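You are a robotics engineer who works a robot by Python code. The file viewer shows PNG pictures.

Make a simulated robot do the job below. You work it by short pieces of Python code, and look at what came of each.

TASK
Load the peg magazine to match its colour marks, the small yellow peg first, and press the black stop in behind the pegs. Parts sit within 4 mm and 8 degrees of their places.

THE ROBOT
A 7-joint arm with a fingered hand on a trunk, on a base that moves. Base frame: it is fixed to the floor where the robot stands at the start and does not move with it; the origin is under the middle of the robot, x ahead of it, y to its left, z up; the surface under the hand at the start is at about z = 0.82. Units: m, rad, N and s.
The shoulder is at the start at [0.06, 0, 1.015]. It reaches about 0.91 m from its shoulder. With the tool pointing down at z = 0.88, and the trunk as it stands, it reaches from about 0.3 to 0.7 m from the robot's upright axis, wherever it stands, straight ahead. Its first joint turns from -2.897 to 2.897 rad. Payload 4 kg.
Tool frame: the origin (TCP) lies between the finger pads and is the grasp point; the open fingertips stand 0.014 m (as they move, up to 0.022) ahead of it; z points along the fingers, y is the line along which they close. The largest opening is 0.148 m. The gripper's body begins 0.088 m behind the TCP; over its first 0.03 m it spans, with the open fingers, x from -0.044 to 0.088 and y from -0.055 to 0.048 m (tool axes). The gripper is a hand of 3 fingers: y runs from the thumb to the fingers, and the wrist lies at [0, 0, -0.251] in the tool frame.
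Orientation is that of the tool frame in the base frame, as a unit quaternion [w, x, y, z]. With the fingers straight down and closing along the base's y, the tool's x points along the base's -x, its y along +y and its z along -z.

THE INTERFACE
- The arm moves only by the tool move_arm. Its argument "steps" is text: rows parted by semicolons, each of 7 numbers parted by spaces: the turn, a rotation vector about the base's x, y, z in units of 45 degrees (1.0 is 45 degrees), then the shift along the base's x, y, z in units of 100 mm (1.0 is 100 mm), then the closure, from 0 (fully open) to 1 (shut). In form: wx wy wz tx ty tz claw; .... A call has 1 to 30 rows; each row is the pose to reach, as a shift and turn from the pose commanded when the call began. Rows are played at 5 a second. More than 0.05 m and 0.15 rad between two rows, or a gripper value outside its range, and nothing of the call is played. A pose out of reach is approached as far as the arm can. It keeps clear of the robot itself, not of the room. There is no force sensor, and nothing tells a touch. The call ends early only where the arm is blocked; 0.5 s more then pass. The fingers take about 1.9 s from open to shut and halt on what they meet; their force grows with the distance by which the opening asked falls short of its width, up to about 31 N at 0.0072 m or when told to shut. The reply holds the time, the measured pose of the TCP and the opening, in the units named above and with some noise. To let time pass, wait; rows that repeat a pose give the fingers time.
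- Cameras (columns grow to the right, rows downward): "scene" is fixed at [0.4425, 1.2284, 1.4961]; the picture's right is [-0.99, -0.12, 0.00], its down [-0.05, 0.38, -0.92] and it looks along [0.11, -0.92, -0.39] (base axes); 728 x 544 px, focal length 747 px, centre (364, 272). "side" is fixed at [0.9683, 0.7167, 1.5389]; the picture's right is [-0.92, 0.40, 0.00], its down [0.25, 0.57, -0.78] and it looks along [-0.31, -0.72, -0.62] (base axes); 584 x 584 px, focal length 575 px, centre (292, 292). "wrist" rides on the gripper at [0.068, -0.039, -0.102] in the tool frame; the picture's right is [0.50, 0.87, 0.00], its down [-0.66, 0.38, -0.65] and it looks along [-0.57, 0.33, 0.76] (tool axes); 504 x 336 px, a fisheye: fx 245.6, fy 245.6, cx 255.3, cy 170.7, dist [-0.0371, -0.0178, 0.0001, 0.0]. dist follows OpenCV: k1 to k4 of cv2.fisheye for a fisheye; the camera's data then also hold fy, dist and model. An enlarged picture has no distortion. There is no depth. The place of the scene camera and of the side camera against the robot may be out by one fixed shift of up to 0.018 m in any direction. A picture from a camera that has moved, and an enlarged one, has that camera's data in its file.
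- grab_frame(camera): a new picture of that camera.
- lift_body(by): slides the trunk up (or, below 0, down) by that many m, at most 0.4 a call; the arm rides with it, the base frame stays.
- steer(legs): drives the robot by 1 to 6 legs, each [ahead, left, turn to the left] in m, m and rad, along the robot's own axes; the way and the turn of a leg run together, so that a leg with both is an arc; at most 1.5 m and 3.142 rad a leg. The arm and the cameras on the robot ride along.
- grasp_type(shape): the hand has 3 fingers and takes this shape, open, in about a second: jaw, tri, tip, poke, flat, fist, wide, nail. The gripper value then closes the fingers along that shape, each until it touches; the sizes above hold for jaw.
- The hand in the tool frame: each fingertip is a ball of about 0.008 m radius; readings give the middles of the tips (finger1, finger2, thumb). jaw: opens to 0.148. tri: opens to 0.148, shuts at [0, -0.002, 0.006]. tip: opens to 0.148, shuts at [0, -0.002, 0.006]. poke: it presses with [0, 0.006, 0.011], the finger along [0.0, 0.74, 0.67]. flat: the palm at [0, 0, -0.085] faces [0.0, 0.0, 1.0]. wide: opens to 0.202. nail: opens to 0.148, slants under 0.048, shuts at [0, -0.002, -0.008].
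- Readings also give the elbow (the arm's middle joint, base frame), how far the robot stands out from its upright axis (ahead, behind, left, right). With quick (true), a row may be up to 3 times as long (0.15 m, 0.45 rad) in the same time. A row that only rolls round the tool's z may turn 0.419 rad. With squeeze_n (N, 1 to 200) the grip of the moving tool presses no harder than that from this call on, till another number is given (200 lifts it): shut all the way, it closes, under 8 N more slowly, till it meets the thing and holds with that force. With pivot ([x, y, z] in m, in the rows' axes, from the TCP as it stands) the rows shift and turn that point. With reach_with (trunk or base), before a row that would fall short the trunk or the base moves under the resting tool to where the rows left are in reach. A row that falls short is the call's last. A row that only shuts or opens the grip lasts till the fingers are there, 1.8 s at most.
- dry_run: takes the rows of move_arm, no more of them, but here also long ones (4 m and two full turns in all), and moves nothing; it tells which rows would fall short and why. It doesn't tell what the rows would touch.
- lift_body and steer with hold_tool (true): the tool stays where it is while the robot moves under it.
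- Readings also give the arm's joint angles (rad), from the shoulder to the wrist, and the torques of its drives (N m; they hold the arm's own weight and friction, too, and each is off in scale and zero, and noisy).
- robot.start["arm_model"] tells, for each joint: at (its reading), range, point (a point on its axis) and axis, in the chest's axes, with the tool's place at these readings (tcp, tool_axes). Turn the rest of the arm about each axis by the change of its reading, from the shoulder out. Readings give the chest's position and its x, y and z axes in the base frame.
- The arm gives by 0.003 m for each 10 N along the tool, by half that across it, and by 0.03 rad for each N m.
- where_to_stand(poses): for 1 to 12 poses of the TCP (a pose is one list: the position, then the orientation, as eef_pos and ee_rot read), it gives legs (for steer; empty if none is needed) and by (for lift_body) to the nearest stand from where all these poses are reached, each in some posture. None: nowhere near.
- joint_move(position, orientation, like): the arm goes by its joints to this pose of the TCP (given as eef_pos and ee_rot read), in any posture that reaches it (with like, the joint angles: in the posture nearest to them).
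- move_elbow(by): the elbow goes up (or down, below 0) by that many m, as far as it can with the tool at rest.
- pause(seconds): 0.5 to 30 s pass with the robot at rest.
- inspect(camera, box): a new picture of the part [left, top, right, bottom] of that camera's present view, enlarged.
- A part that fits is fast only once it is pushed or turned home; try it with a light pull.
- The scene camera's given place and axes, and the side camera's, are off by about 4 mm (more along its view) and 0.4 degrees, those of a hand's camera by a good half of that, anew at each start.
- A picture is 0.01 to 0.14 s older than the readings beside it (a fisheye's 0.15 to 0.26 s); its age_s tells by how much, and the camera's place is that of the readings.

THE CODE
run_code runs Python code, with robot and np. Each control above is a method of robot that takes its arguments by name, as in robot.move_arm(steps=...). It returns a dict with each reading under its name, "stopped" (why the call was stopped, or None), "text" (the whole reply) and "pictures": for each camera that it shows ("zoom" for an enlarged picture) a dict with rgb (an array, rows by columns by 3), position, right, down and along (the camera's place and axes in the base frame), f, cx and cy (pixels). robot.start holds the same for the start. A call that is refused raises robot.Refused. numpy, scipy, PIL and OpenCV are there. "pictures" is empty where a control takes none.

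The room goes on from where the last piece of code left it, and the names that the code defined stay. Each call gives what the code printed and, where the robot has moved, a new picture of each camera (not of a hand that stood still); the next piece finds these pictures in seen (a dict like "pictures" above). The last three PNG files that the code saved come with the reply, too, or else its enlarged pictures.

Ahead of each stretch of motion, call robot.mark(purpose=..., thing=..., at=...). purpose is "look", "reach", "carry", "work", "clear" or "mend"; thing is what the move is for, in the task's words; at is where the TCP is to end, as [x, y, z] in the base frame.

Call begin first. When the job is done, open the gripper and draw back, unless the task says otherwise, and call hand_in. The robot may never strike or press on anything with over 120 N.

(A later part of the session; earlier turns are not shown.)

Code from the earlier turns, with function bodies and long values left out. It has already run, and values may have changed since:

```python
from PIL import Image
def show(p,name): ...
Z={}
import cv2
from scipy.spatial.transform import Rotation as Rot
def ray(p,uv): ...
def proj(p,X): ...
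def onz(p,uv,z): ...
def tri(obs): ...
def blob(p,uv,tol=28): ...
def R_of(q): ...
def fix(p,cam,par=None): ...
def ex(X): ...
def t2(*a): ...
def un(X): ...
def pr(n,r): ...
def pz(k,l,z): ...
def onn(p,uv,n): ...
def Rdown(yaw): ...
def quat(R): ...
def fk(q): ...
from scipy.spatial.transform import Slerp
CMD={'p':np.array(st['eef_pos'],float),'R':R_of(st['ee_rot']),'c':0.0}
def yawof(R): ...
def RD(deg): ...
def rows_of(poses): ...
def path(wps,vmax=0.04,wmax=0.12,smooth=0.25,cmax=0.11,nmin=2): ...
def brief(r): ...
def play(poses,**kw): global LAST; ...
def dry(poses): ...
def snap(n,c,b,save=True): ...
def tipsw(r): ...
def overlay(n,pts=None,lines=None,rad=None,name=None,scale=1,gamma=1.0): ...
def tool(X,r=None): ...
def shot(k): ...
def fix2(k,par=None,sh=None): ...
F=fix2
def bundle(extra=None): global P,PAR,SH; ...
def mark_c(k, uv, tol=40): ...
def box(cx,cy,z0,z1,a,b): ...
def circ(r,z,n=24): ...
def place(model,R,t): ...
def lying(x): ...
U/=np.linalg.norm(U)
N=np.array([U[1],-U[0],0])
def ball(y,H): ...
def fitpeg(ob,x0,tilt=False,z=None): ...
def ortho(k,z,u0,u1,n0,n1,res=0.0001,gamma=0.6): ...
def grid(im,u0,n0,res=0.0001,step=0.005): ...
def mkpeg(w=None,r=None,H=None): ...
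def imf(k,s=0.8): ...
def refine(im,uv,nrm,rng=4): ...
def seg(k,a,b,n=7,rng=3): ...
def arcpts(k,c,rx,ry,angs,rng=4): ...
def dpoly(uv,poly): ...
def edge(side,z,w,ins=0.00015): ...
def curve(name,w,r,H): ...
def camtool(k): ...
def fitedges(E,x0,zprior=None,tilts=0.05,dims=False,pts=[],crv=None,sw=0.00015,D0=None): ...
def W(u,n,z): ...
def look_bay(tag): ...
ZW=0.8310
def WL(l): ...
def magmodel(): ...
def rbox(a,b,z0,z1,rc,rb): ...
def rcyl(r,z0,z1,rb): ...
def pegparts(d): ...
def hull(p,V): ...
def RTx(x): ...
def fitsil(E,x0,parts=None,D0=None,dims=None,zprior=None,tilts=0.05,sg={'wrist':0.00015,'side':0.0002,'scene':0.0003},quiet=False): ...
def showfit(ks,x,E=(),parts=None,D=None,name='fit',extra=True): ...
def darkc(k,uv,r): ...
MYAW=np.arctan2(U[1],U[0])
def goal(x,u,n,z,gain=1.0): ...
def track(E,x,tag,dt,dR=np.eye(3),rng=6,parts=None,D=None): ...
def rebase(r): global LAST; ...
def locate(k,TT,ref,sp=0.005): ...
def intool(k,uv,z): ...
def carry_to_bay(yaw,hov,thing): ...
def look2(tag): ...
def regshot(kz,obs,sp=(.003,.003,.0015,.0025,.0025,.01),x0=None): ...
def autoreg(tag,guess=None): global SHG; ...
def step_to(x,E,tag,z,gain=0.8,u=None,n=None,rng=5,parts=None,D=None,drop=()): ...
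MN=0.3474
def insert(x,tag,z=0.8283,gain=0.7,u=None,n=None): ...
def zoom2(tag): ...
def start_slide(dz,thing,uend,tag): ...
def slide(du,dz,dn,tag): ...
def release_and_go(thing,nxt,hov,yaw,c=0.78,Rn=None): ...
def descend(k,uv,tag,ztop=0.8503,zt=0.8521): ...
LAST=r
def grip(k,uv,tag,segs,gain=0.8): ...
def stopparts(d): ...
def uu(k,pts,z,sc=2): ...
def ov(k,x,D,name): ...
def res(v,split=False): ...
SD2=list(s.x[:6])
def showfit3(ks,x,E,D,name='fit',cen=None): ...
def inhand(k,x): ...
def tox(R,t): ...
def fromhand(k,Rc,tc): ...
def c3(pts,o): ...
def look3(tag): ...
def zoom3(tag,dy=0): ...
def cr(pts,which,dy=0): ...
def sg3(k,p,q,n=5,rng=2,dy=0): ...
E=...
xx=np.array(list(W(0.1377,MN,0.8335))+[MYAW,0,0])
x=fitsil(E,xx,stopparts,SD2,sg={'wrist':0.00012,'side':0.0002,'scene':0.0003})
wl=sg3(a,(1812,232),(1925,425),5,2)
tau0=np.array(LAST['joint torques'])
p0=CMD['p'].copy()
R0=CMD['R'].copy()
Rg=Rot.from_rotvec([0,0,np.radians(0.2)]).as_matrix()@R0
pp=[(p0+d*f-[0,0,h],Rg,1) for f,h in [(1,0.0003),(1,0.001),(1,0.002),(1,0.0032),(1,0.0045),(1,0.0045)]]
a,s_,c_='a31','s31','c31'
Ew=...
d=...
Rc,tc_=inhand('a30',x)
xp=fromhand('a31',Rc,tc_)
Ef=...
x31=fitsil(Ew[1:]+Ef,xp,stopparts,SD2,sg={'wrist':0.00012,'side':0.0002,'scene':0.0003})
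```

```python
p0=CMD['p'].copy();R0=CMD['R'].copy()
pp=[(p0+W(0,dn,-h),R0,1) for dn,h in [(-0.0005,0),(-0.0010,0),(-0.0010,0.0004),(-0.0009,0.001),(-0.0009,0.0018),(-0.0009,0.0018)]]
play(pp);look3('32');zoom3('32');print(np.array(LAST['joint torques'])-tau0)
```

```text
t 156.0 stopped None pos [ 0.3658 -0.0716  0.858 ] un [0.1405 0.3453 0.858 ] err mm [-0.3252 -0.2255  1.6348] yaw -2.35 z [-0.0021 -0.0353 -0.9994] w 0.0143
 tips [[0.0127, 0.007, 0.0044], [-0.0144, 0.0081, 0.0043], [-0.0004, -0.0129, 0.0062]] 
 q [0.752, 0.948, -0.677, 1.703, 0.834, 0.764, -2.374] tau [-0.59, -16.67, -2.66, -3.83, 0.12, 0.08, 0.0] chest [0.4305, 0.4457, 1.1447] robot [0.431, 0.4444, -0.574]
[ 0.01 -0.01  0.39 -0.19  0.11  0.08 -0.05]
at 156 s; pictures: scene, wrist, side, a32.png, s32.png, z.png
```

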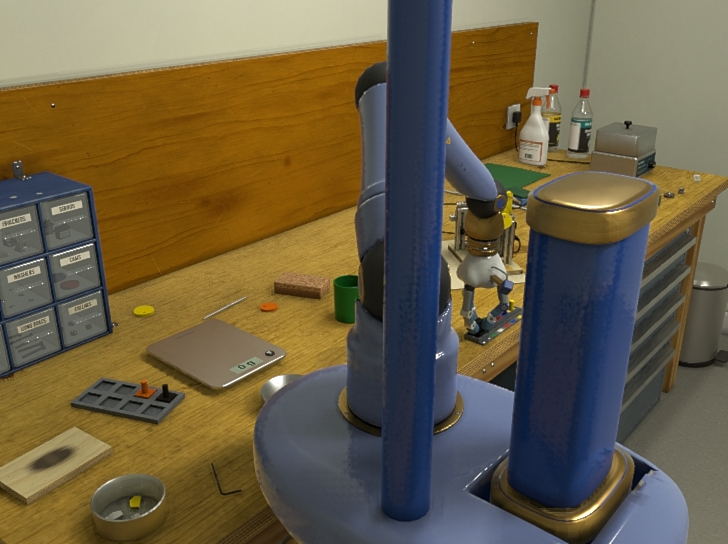

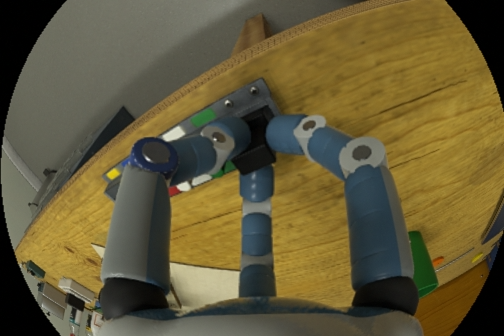

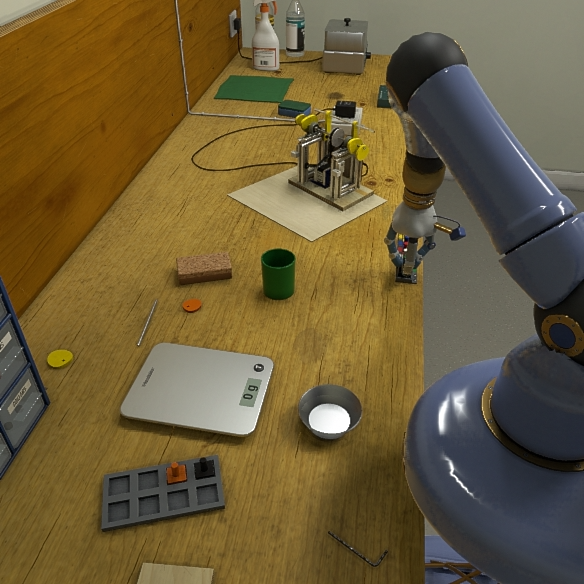

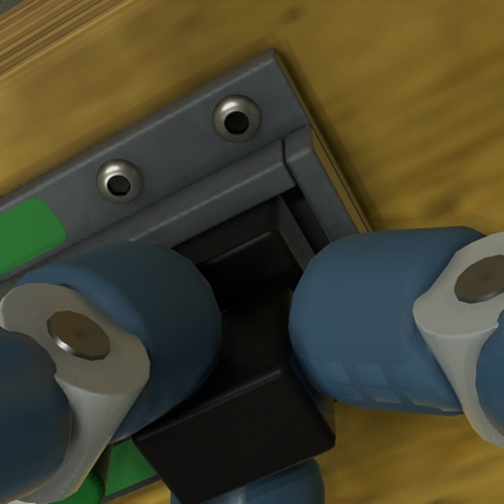

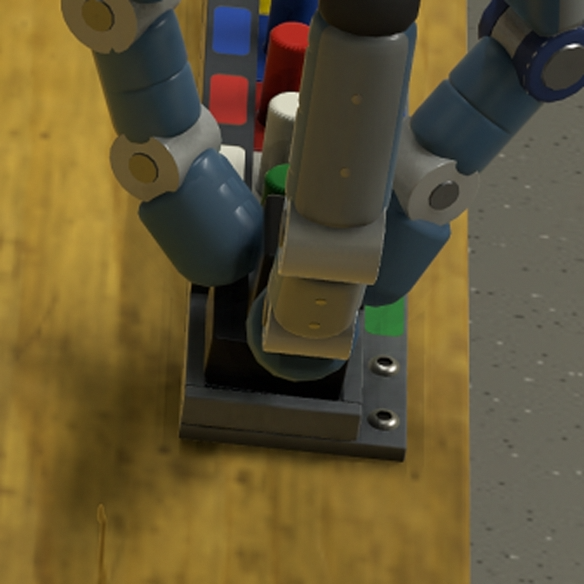

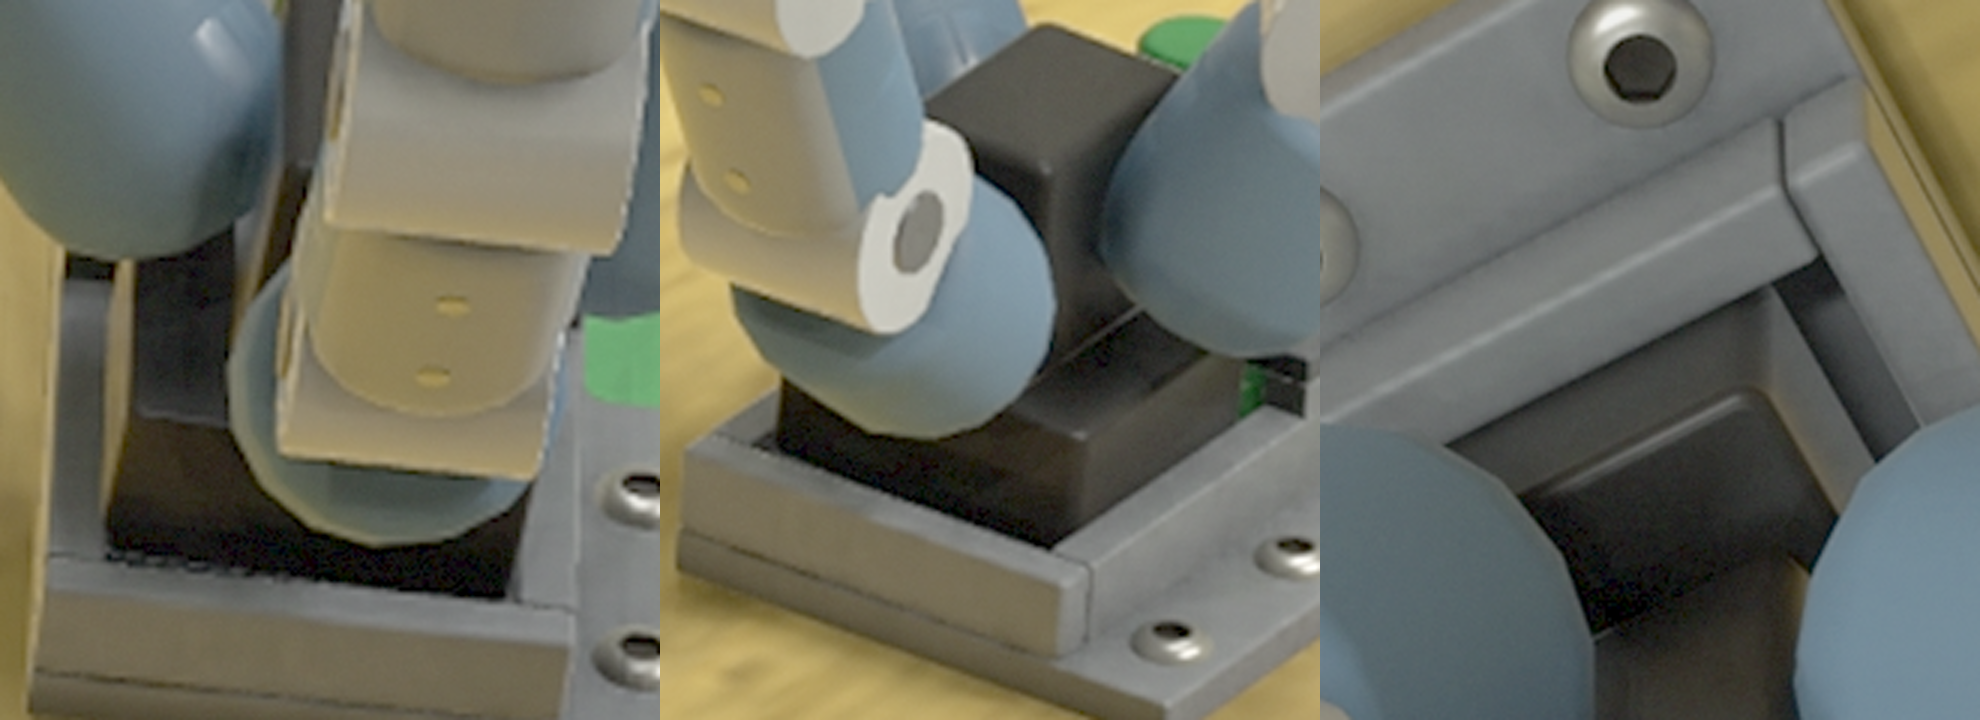

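```python
autoreg('32')
Rc,tc_=inhand('a30',x);xp32=fromhand('a32',Rc,tc_);print('pred if unmoved',un(xp32[:3])*1000,np.degrees(xp32[3]-MYAW),np.degrees(xp32[4:6]))
p0=CMD['p'].copy();R0=CMD['R'].copy()
robot.mark(purpose='work',thing='black stop',at=list(p0-[0,0,0.004]))
pp=[(p0+W(0,0,-h),R0,1) for h in (0.0008,0.0017,0.0026,0.0034,0.004,0.004)]
play(pp);look3('33');zoom3('33');print(np.array(LAST['joint torques'])-tau0)
autoreg('33');xp33=fromhand('a33',Rc,tc_);print('pred if unmoved',un(xp33[:3])*1000,np.degrees(xp33[3]-MYAW),np.degrees(xp33[4:6]))
```

```text
shot corr [ 0.1118  0.911  -0.0249  0.0613 -0.0287 -2.3841] res [-0.2 -0.2  0.2  0.2]
9 [ 0.4 -0.7] 1.01; 8 [ 2.6 -0.1] 0.8; 5 [0.3 0.2] 0.74; shot corr [-0.1233  1.47    1.4744 -0.3335  0.3315 -7.8017] res [ 0.3 -0.6 -0.5 -0.1  1.4  0.9 -1.2 -0.3]
pred if unmoved [137.8964 346.7092 829.2165] -0.4238427184345374 [-0.2872  0.3764]
t 157.3 stopped None pos [ 0.3657 -0.0699  0.8559] un [0.1418 0.3442 0.8559] err mm [-0.4252  1.4745  3.5348] yaw -2.43 z [-0.0036 -0.0367 -0.9993] w 0.0148
 tips [[0.0127, 0.007, 0.0044], [-0.0138, 0.0068, 0.0049], [0.0005, -0.0138, 0.0057]] 
 q [0.754, 0.949, -0.674, 1.707, 0.838, 0.756, -2.375] tau [-1.56, -14.53, -0.63, -2.77, 0.34, 0.4, -0.04] chest [0.4304, 0.4461, 1.1448] robot [0.431, 0.4444, -0.574]
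[-0.96  2.13  2.42  0.87  0.33  0.4  -0.09]
shot corr [ 1.0455  0.0911  0.2731  0.0248 -0.0226 -1.8921] res [-0.2 -0.1  0.2  0.1]
9 [ 0.7 -1. ] 0.97; 8 [ 5.  -3.6] 0.58; 5 [ 2.2 -0.9] 0.74; shot corr [ 0.9184  0.5774  1.3531 -0.2217  0.2145  1.1345] res [ 0.3 -0.7  0.2  0.  -0.4  0.6]
pred if unmoved [137.8402 346.5995 825.6798] 0.006201678419581002 [-0.1876  0.2479]
at 157 s; pictures: scene, wrist, side, a33.png, s33.png, z.png
```

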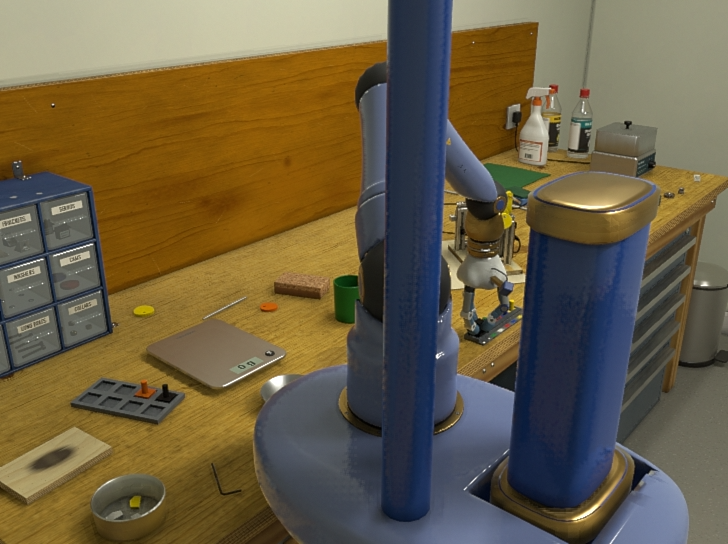

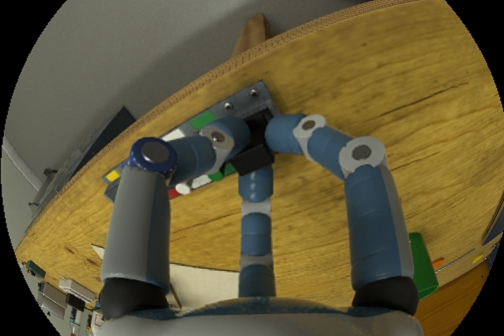

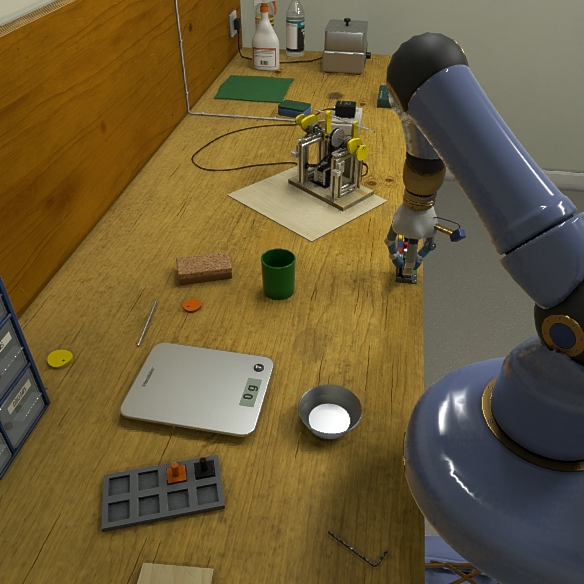

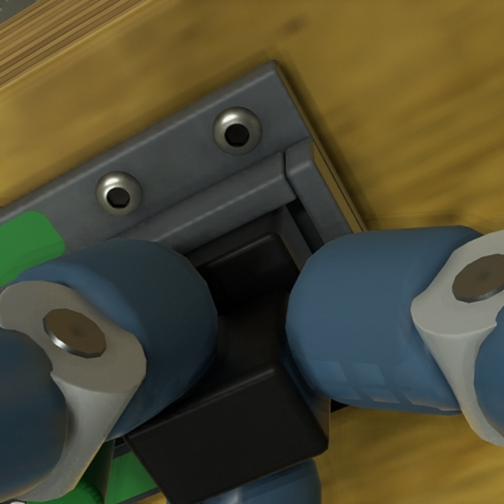

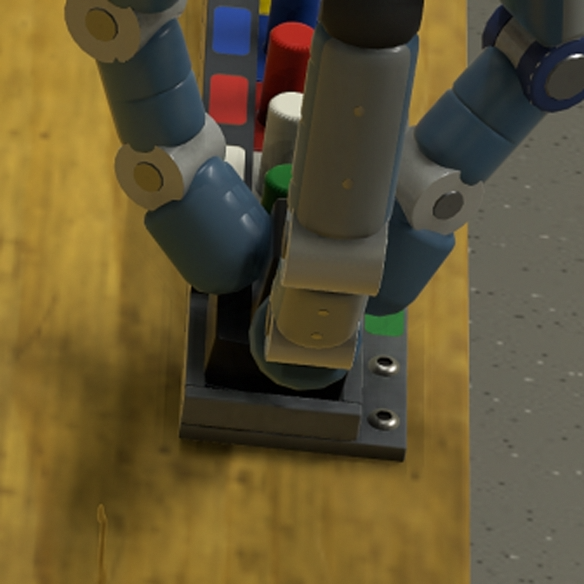

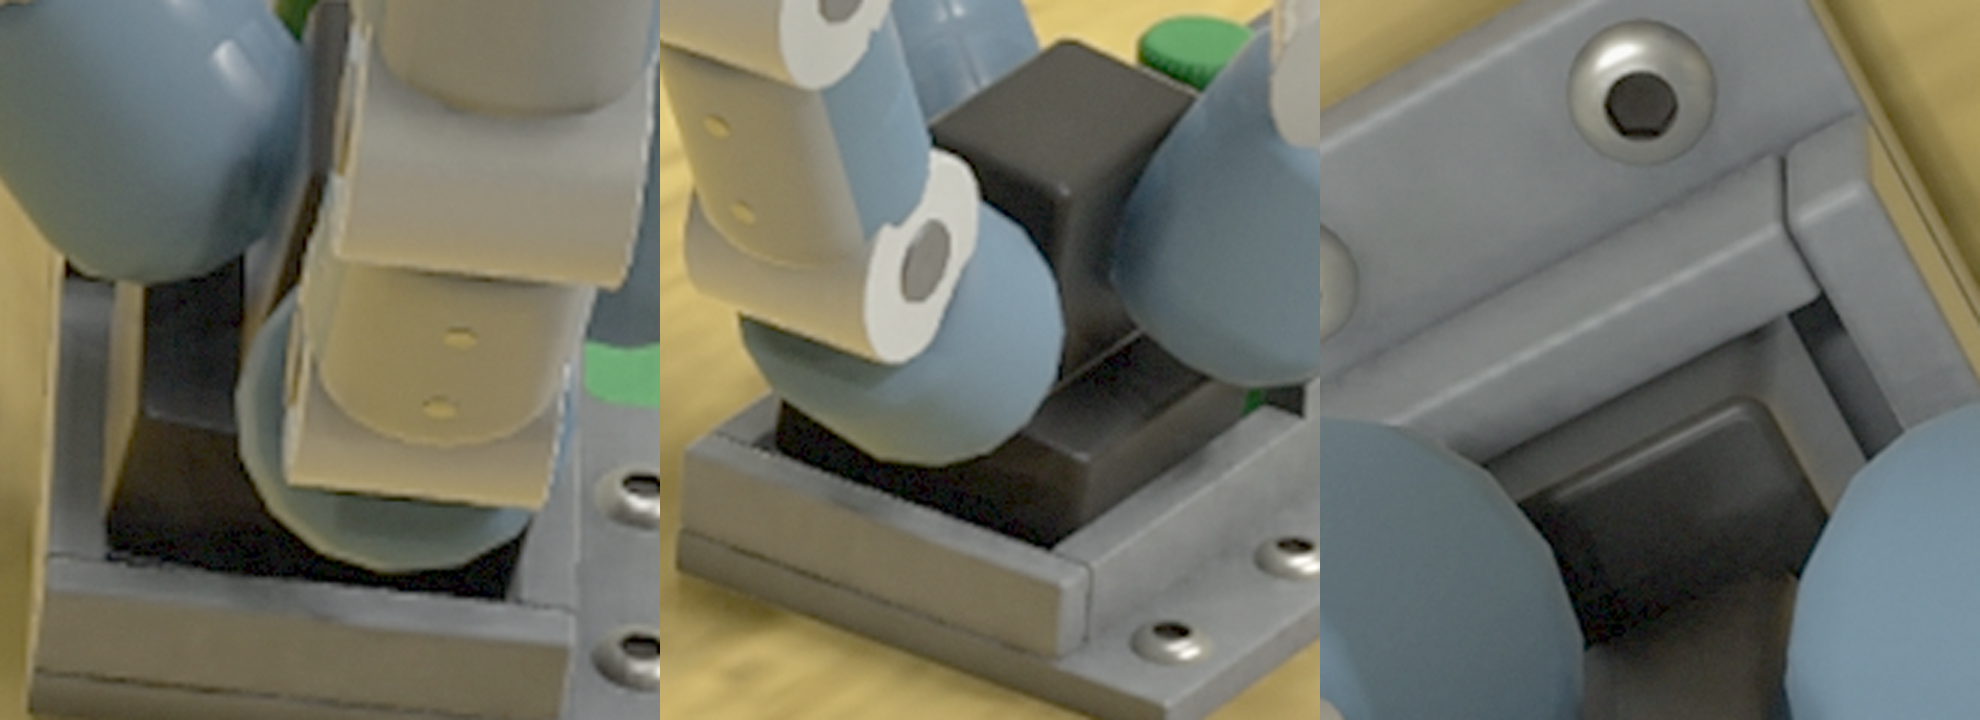

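```python
a,s_,c_='a33','s33','c33'
def big(k,box,sc,name,gam=0.45):
    x0,y0,x1,y1=box;im=cv2.resize((255*(np.asarray(Z[k]['rgb'])[y0:y1,x0:x1]/255.)**gam).astype(np.uint8),None,fx=sc,fy=sc,interpolation=cv2.INTER_CUBIC)
    if name: Image.fromarray(im).save(name+'.png')
    return im
snap('d33','wrist',[215,95,300,180],save=False)
big('d33',(0,0,504,504),2,'d33')
Ew=[(a,'b',seg(a,(289,212),(310,250),6,2)),(a,'s',seg(a,(130,443),(165,497),5,3)),(a,'s',seg(a,(205,497),(318,457),7,3)),(a,'s',seg(a,(330,405),(328,440),3,3))]
Ef=[(s_,'b',cr([(120,285),(113,330),(107,420),(103,505)],'s')),(s_,'b',cr([(514,575),(521,550),(527,525)],'s')),
   (c_,'b',sg3(c_,(778,405),(775,440),4)),(c_,'s',sg3(c_,(945,114),(1052,44),5)),(c_,'s',sg3(c_,(1082,43),(1140,68),5))]
x33=fitsil(Ew+Ef,xp33,stopparts,SD2,tilts=0.2,sg={'wrist':0.00012,'side':0.0002,'scene':0.0003})
showfit3([a,s_,c_],x33,Ew+Ef,SD2)
R,t=RTx(x33)
for sx in (1,-1):
    for sy in (1,-1): print(sx,sy,un(t+R@np.array([sx*SD2[0]/2,sy*SD2[1]/2,0]))*1000)
```

```text
un mm [137.8471 347.7638 827.7176] yaw-mag 0.36 tilt about u,n [-6.1916  0.6127] dims [] rms 0.89
  res [('a33', 'b', -0.03, 0.01), ('a33', 's', -0.03, 0.08), ('a33', 's', -0.03, 0.08), ('a33', 's', -0.05, 0.08), ('s33', 'b', -0.11, 0.14), ('s33', 'b', 0.06, 0.06), ('c33', 'b', 0.41, 0.07), ('c33', 's', 0.47, 0.1), ('c33', 's', -0.12, 0.13)]
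1 1 [150.4746 334.5081 826.415 ]
1 -1 [150.6278 360.8442 829.2739]
-1 1 [125.0663 334.6835 826.1613]
-1 -1 [125.2196 361.0196 829.0201]
at 157 s; pictures: d33.png, fit.png
```

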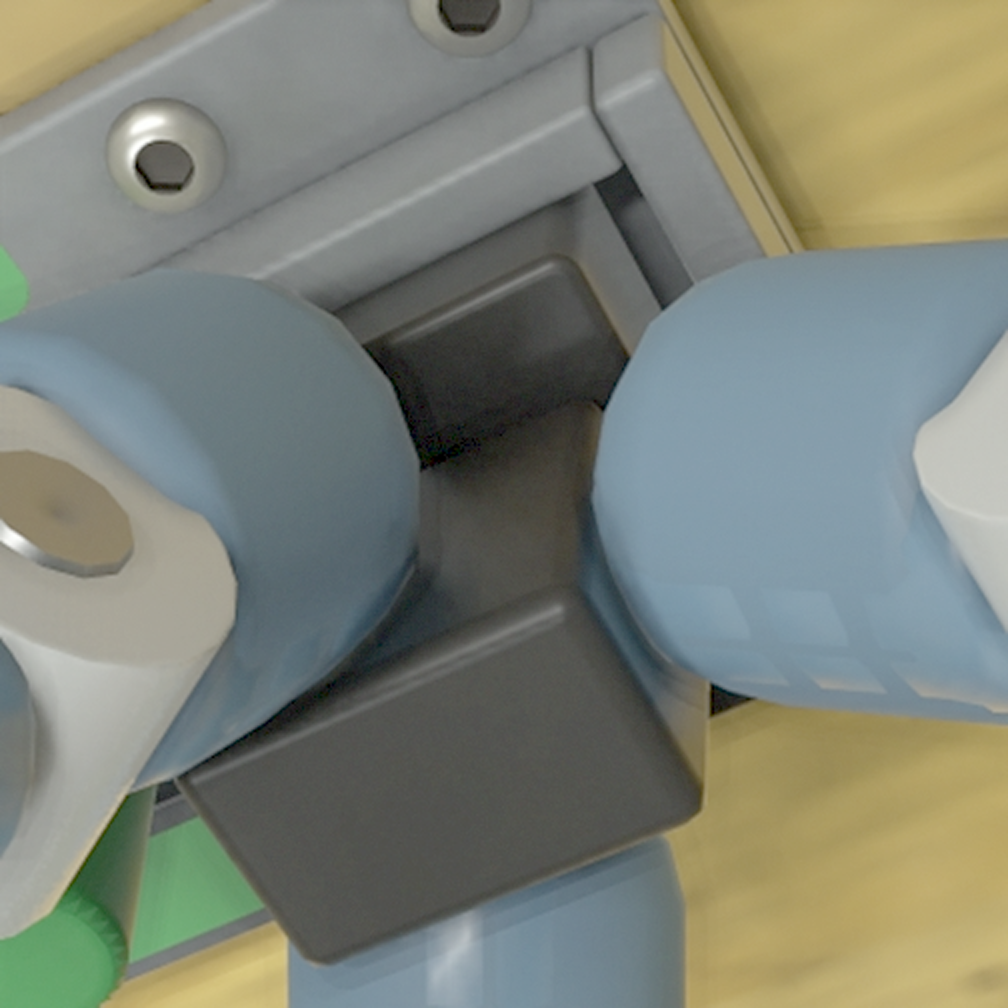

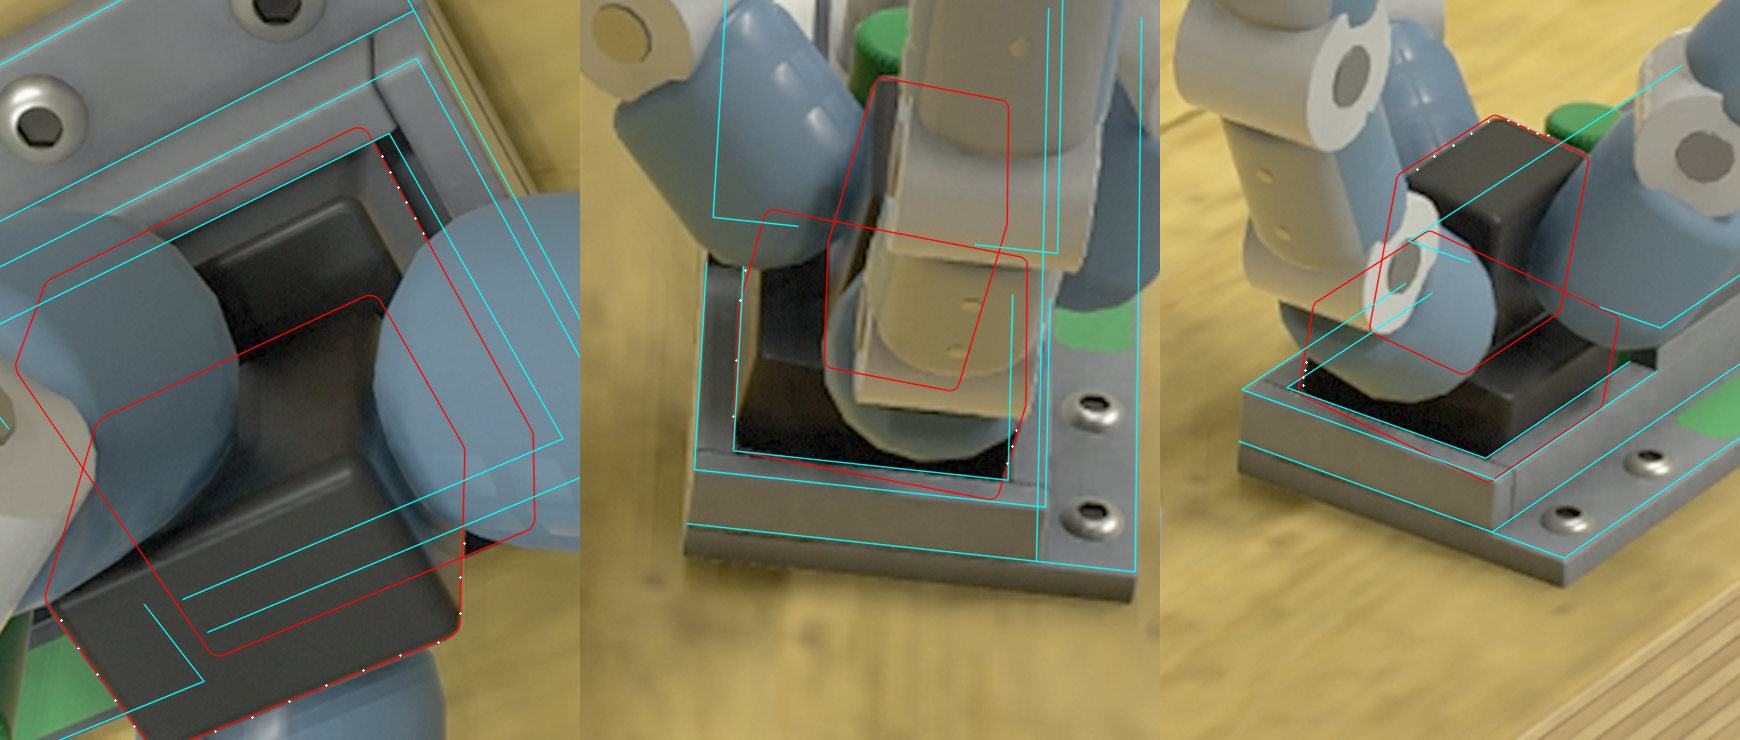

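```python
p0=CMD['p'].copy();R0=CMD['R'].copy();print(p0)
robot.mark(purpose='mend',thing='black stop',at=list(p0+[0,0,0.0066]))
pp=[(p0+W(0,0,h),R0,1) for h in (0.002,0.0042,0.0058,0.0066,0.0066)]
play(pp);look3('34');zoom3('34');print(np.array(LAST['joint torques'])-tau0)
autoreg('34');xp34=fromhand('a34',Rc,tc_);print('pred if unmoved',un(xp34[:3])*1000,np.degrees(xp34[3]-MYAW),np.degrees(xp34[4:6]))
```

```text
[ 0.3661 -0.0714  0.8524]
t 158.7 stopped None pos [ 0.3669 -0.0717  0.8586] un [0.141  0.3462 0.8586] err mm [ 0.7748 -0.3255 -0.3652] yaw -2.43 z [-0.0022 -0.0353 -0.9994] w 0.0143
 tips [[0.0114, 0.0078, 0.0048], [-0.0138, 0.0089, 0.0055], [-0.0002, -0.0128, 0.0058]] 
 q [0.75, 0.941, -0.677, 1.705, 0.827, 0.766, -2.37] tau [0.12, -16.81, -3.1, -3.91, -0.02, 0.08, 0.03] chest [0.4306, 0.4455, 1.1447] robot [0.431, 0.4443, -0.574]
[ 0.72 -0.15 -0.05 -0.27 -0.03  0.08 -0.02]
shot corr [ 0.5498 -0.6403 -0.2813  0.0667 -0.0947 -3.1814] res [ 0.  -0.5 -0.   0.4]
9 [ 1.1 -1. ] 1.01; 8 [3.1 0.5] 0.85; 5 [ 2.  -0.5] 0.75; shot corr [ 0.1829 -0.2873  0.8841  1.3179 -0.7924 -4.5746] res [ 1.3 -0.6  0.5  0.5  0.3  1.5 -2.8 -1.5  1.1  0.1]
pred if unmoved [138.0276 347.4437 829.9462] -0.14882137686645389 [-0.2076  0.4643]
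at 159 s; pictures: scene, wrist, side, a34.png, s34.png, z.png
```

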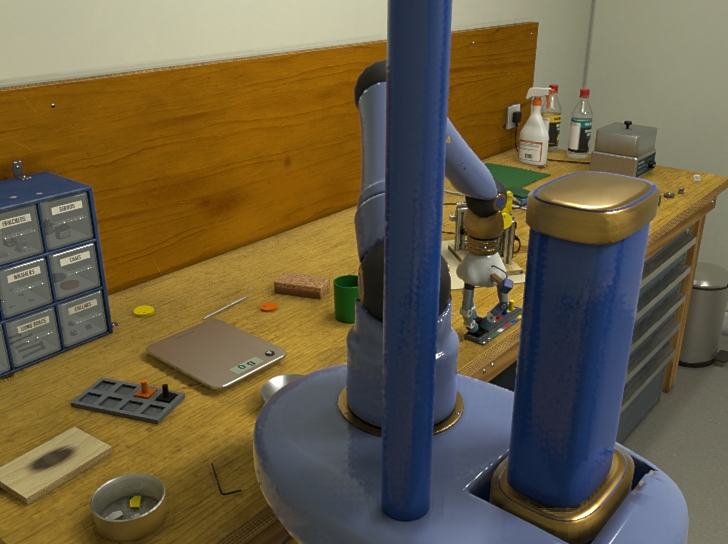

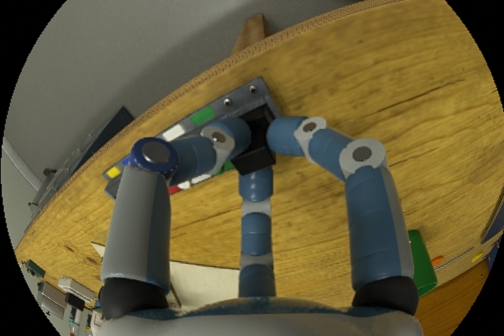

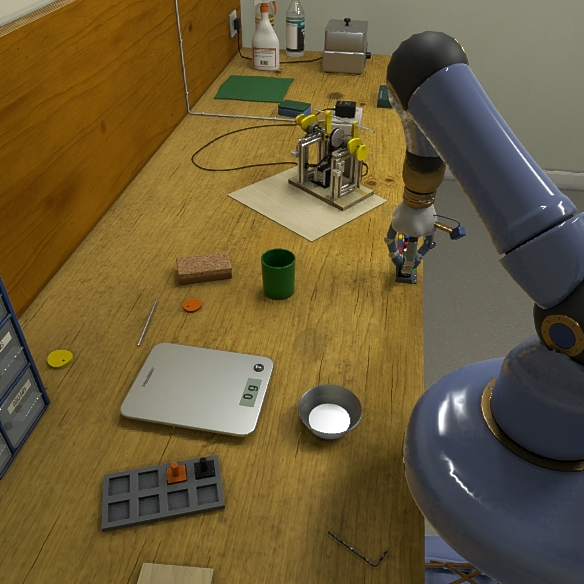

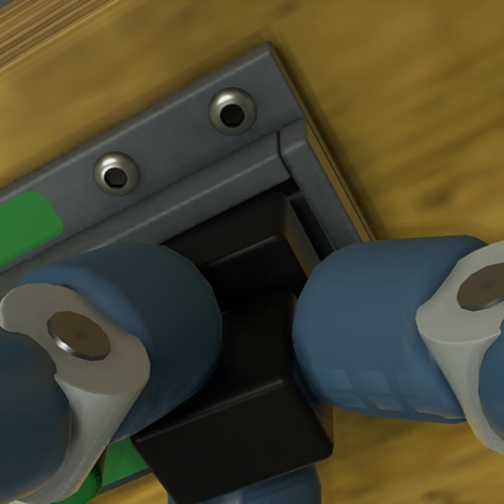

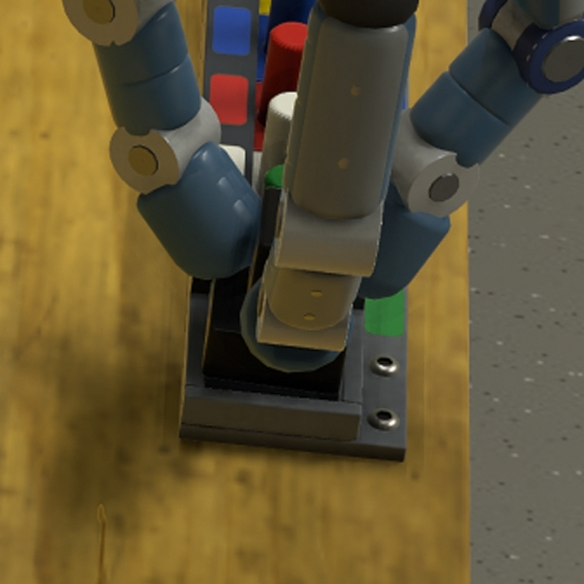

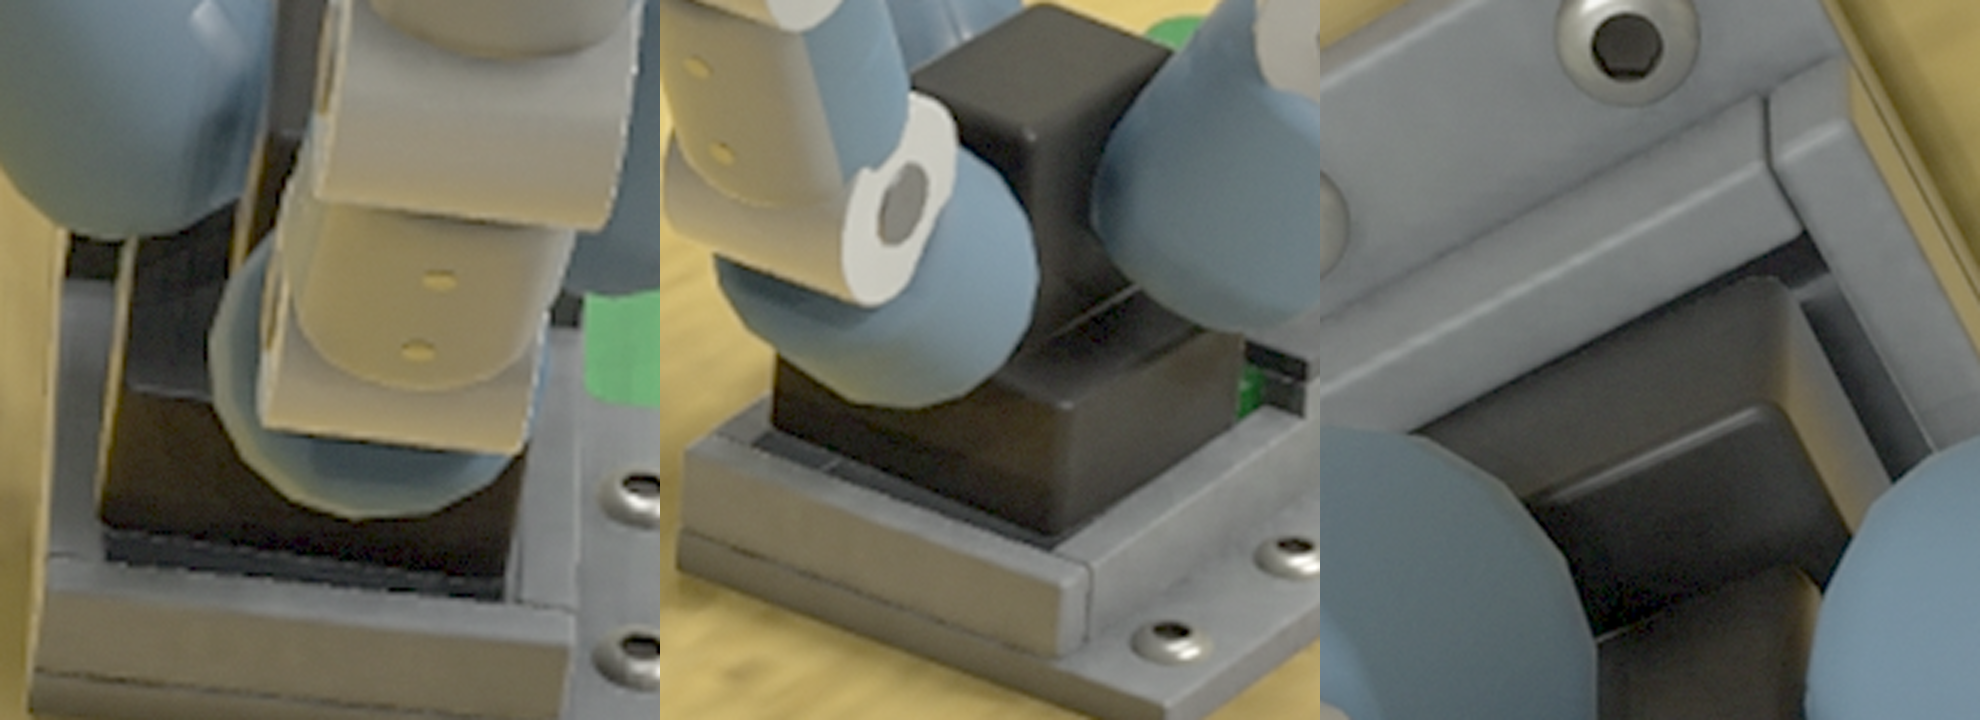

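```python
a,s_,c_='a34','s34','c34'
Ew=[(a,'b',seg(a,(174,238),(268,196),7,2)),(a,'b',seg(a,(291,207),(315,254),6,2)),(a,'s',seg(a,(136,446),(172,496),5,3)),(a,'s',seg(a,(210,500),(322,461),7,3)),(a,'s',seg(a,(333,415),(333,446),3,3))]
Ef=[(s_,'b',cr([(122,250),(114,310),(105,400),(96,500)],'s')),(s_,'b',cr([(130,531),(300,547),(480,565)],'s')),(s_,'b',cr([(510,545),(515,505),(521,465)],'s')),
   (c_,'b',sg3(c_,(774,365),(772,418),4)),(c_,'b',sg3(c_,(790,435),(1035,530),7)),(c_,'b',sg3(c_,(1242,345),(1237,410),4)),(c_,'s',sg3(c_,(925,70),(1030,6),5)),(c_,'s',sg3(c_,(1060,6),(1140,37),5))]
sgm={'wrist':0.00012,'side':0.0002,'scene':0.0003}
x34=fitsil(Ew+Ef,xp34,stopparts,SD2,tilts=0.2,sg=sgm)
xw=fitsil(Ew,xp34,stopparts,SD2,tilts=0.03,zprior=(x34[2],0.0007))
xf=fitsil(Ef,xp34,stopparts,SD2,tilts=0.05)
showfit3([a,s_,c_],x34,Ew+Ef,SD2)
def corners(x):
    R,t=RTx(x)
    for sx in (1,-1):
        for sy in (1,-1): print('rear' if sx>0 else 'front','near' if sy>0 else 'far',np.round(un(t+R@np.array([sx*SD2[0]/2,sy*SD2[1]/2,0]))*1000,2))
corners(x34);E34=Ew+Ef
```

```text
un mm [138.3289 347.5044 830.7188] yaw-mag -1.55 tilt about u,n [-0.8038  1.734 ] dims [] rms 1.46
  res [('a34', 'b', -0.09, 0.15), ('a34', 'b', -0.08, 0.03), ('a34', 's', -0.03, 0.04), ('a34', 's', -0.02, 0.08), ('a34', 's', -0.1, 0.02), ('s34', 'b', -0.58, 0.08), ('s34', 'b', 0.66, 0.34), ('s34', 'b', 0.26, 0.09), ('c34', 'b', 0.28, 0.04), ('c34', 'b', 0.06, 0.07), ('c34', 'b', -0.61, 0.12), ('c34', 's', 0.41, 0.11), ('c34', 's', 0.16, 0.02)]
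un mm [138.4535 347.1965 831.1902] yaw-mag -1.85 tilt about u,n [-0.9146  1.465 ] dims [] rms 0.58
  res [('a34', 'b', 0.0, 0.15), ('a34', 'b', -0.01, 0.01), ('a34', 's', -0.01, 0.03), ('a34', 's', 0.0, 0.08), ('a34', 's', -0.0, 0.02)]
un mm [136.8221 347.8704 829.6698] yaw-mag -0.57 tilt about u,n [-0.4503  3.4602] dims [] rms 0.87
  res [('s34', 'b', -0.05, 0.1), ('s34', 'b', 0.31, 0.2), ('s34', 'b', -0.11, 0.07), ('c34', 'b', -0.3, 0.05), ('c34', 'b', -0.16, 0.18), ('c34', 'b', -0.19, 0.12), ('c34', 's', 0.02, 0.17), ('c34', 's', 0.14, 0.05)]
rear near [151.38 334.61 830.93]
rear far [150.66 361.09 831.28]
front near [126.   333.92 830.15]
front far [125.27 360.4  830.5 ]
at 159 s; pictures: fit.png
```

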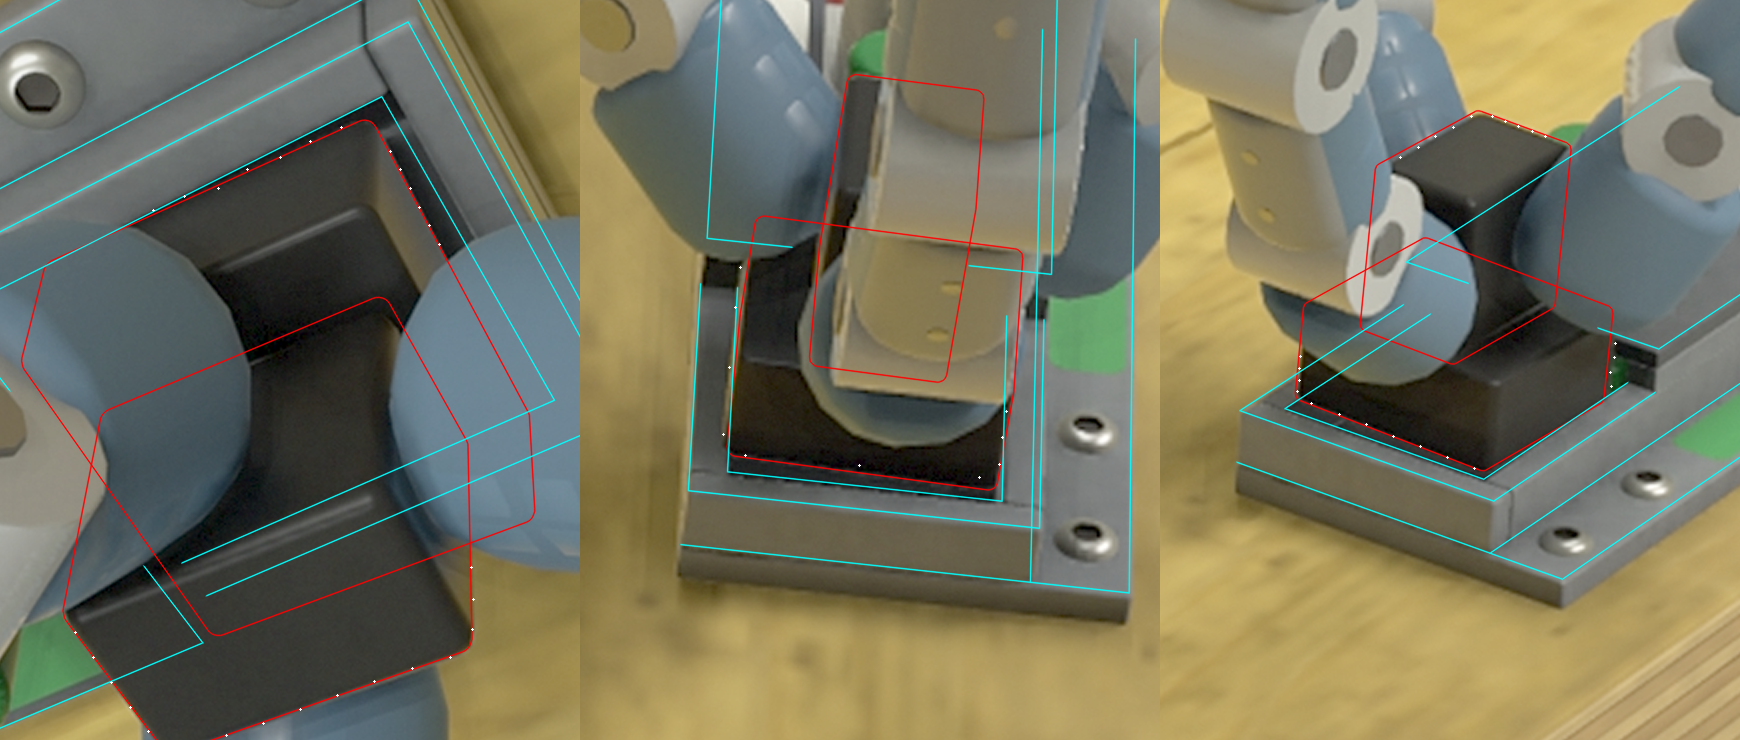

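```python
def goal2(x,xt,p=None,R=None):
    p=CMD['p'] if p is None else p;R=CMD['R'] if R is None else R
    Ra,ta=RTx(x);Rb,tb=RTx(xt);dR=Rb@Ra.T;return tb+dR@(p-ta),dR@R
def viaG(gu,gn,gz,roll,pitch=0,h=0.024):
    xt=np.array([0,0,0,MYAW,np.radians(roll),np.radians(pitch)]);R,_=RTx(xt);xt[:3]=W(gu,gn,gz)-R@np.array([0,0,h]);return xt
xn=np.array(list(W(0.1381,0.3475,0.8306))+[MYAW-np.radians(1.5),np.radians(-0.8),np.radians(1.8)])
BASE=(xn.copy(),CMD['p'].copy(),CMD['R'].copy())
def cmdG(*a,**k):
    p,R=goal2(BASE[0],viaG(*a,**k),BASE[1],BASE[2]);return (p,R,1)
A1=cmdG(0.1377,0.34625,0.8548,-4);A=cmdG(0.1377,0.34625,0.8530,-4)
def mix(a,b,f): return (a[0]+(b[0]-a[0])*f,Slerp([0,1],Rot.from_matrix([a[1],b[1]]))(f).as_matrix(),1)
cur=(CMD['p'].copy(),CMD['R'].copy(),1)
B=cmdG(0.1377,0.34625,0.8530,-0.3)
pp=[mix(cur,A1,0.5),A1,mix(A1,A,0.6),A,mix(A,B,0.2),mix(A,B,0.6),B,B]
for q in pp: print(np.round((un(q[0])-un(CMD['p']))*1000,2),np.round(np.degrees(Rot.from_matrix(q[1]@CMD['R'].T).as_rotvec())@np.array([U,N,[0,0,1]]).T,2))
print(un(viaG(0.1377,0.34625,0.8530,-4)[:3]))
robot.mark(purpose='work',thing='black stop',at=list(B[0]))
play(pp);look3('35');zoom3('35');print(np.array(LAST['joint torques'])-tau0)
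```

```text
[ 0.22 -0.62 -0.  ] [-1.61 -0.93  0.72]
[ 0.44 -1.24 -0.01] [-3.22 -1.86  1.44]
[ 0.44 -1.24 -1.09] [-3.22 -1.86  1.44]
[ 0.44 -1.24 -1.81] [-3.22 -1.86  1.44]
[ 0.44 -1.19 -1.78] [-2.48 -1.85  1.45]
[ 0.44 -1.08 -1.73] [-1.   -1.83  1.47]
[ 0.44 -0.97 -1.68] [ 0.48 -1.81  1.5 ]
[ 0.44 -0.97 -1.68] [ 0.48 -1.81  1.5 ]
[0.1377 0.3479 0.8291]
t 160.7 stopped None pos [ 0.3659 -0.0699  0.856 ] un [0.1419 0.3444 0.856 ] err mm [ 0.3437  0.5708 -1.2826] yaw -0.60 z [-0.0215 -0.0579 -0.9981] w 0.0144
 tips [[0.0124, 0.0078, 0.0061], [-0.0138, 0.0084, 0.0054], [-0.0002, -0.0128, 0.0058]] 
 q [0.745, 0.925, -0.663, 1.74, 0.833, 0.707, -2.409] tau [0.36, -16.48, -3.52, -3.61, -0.13, -0.07, -0.02] chest [0.4306, 0.4456, 1.1447] robot [0.431, 0.4444, -0.574]
[ 0.96  0.18 -0.47  0.03 -0.14 -0.07 -0.07]
at 161 s; pictures: scene, wrist, side, a35.png, s35.png, z.png
```

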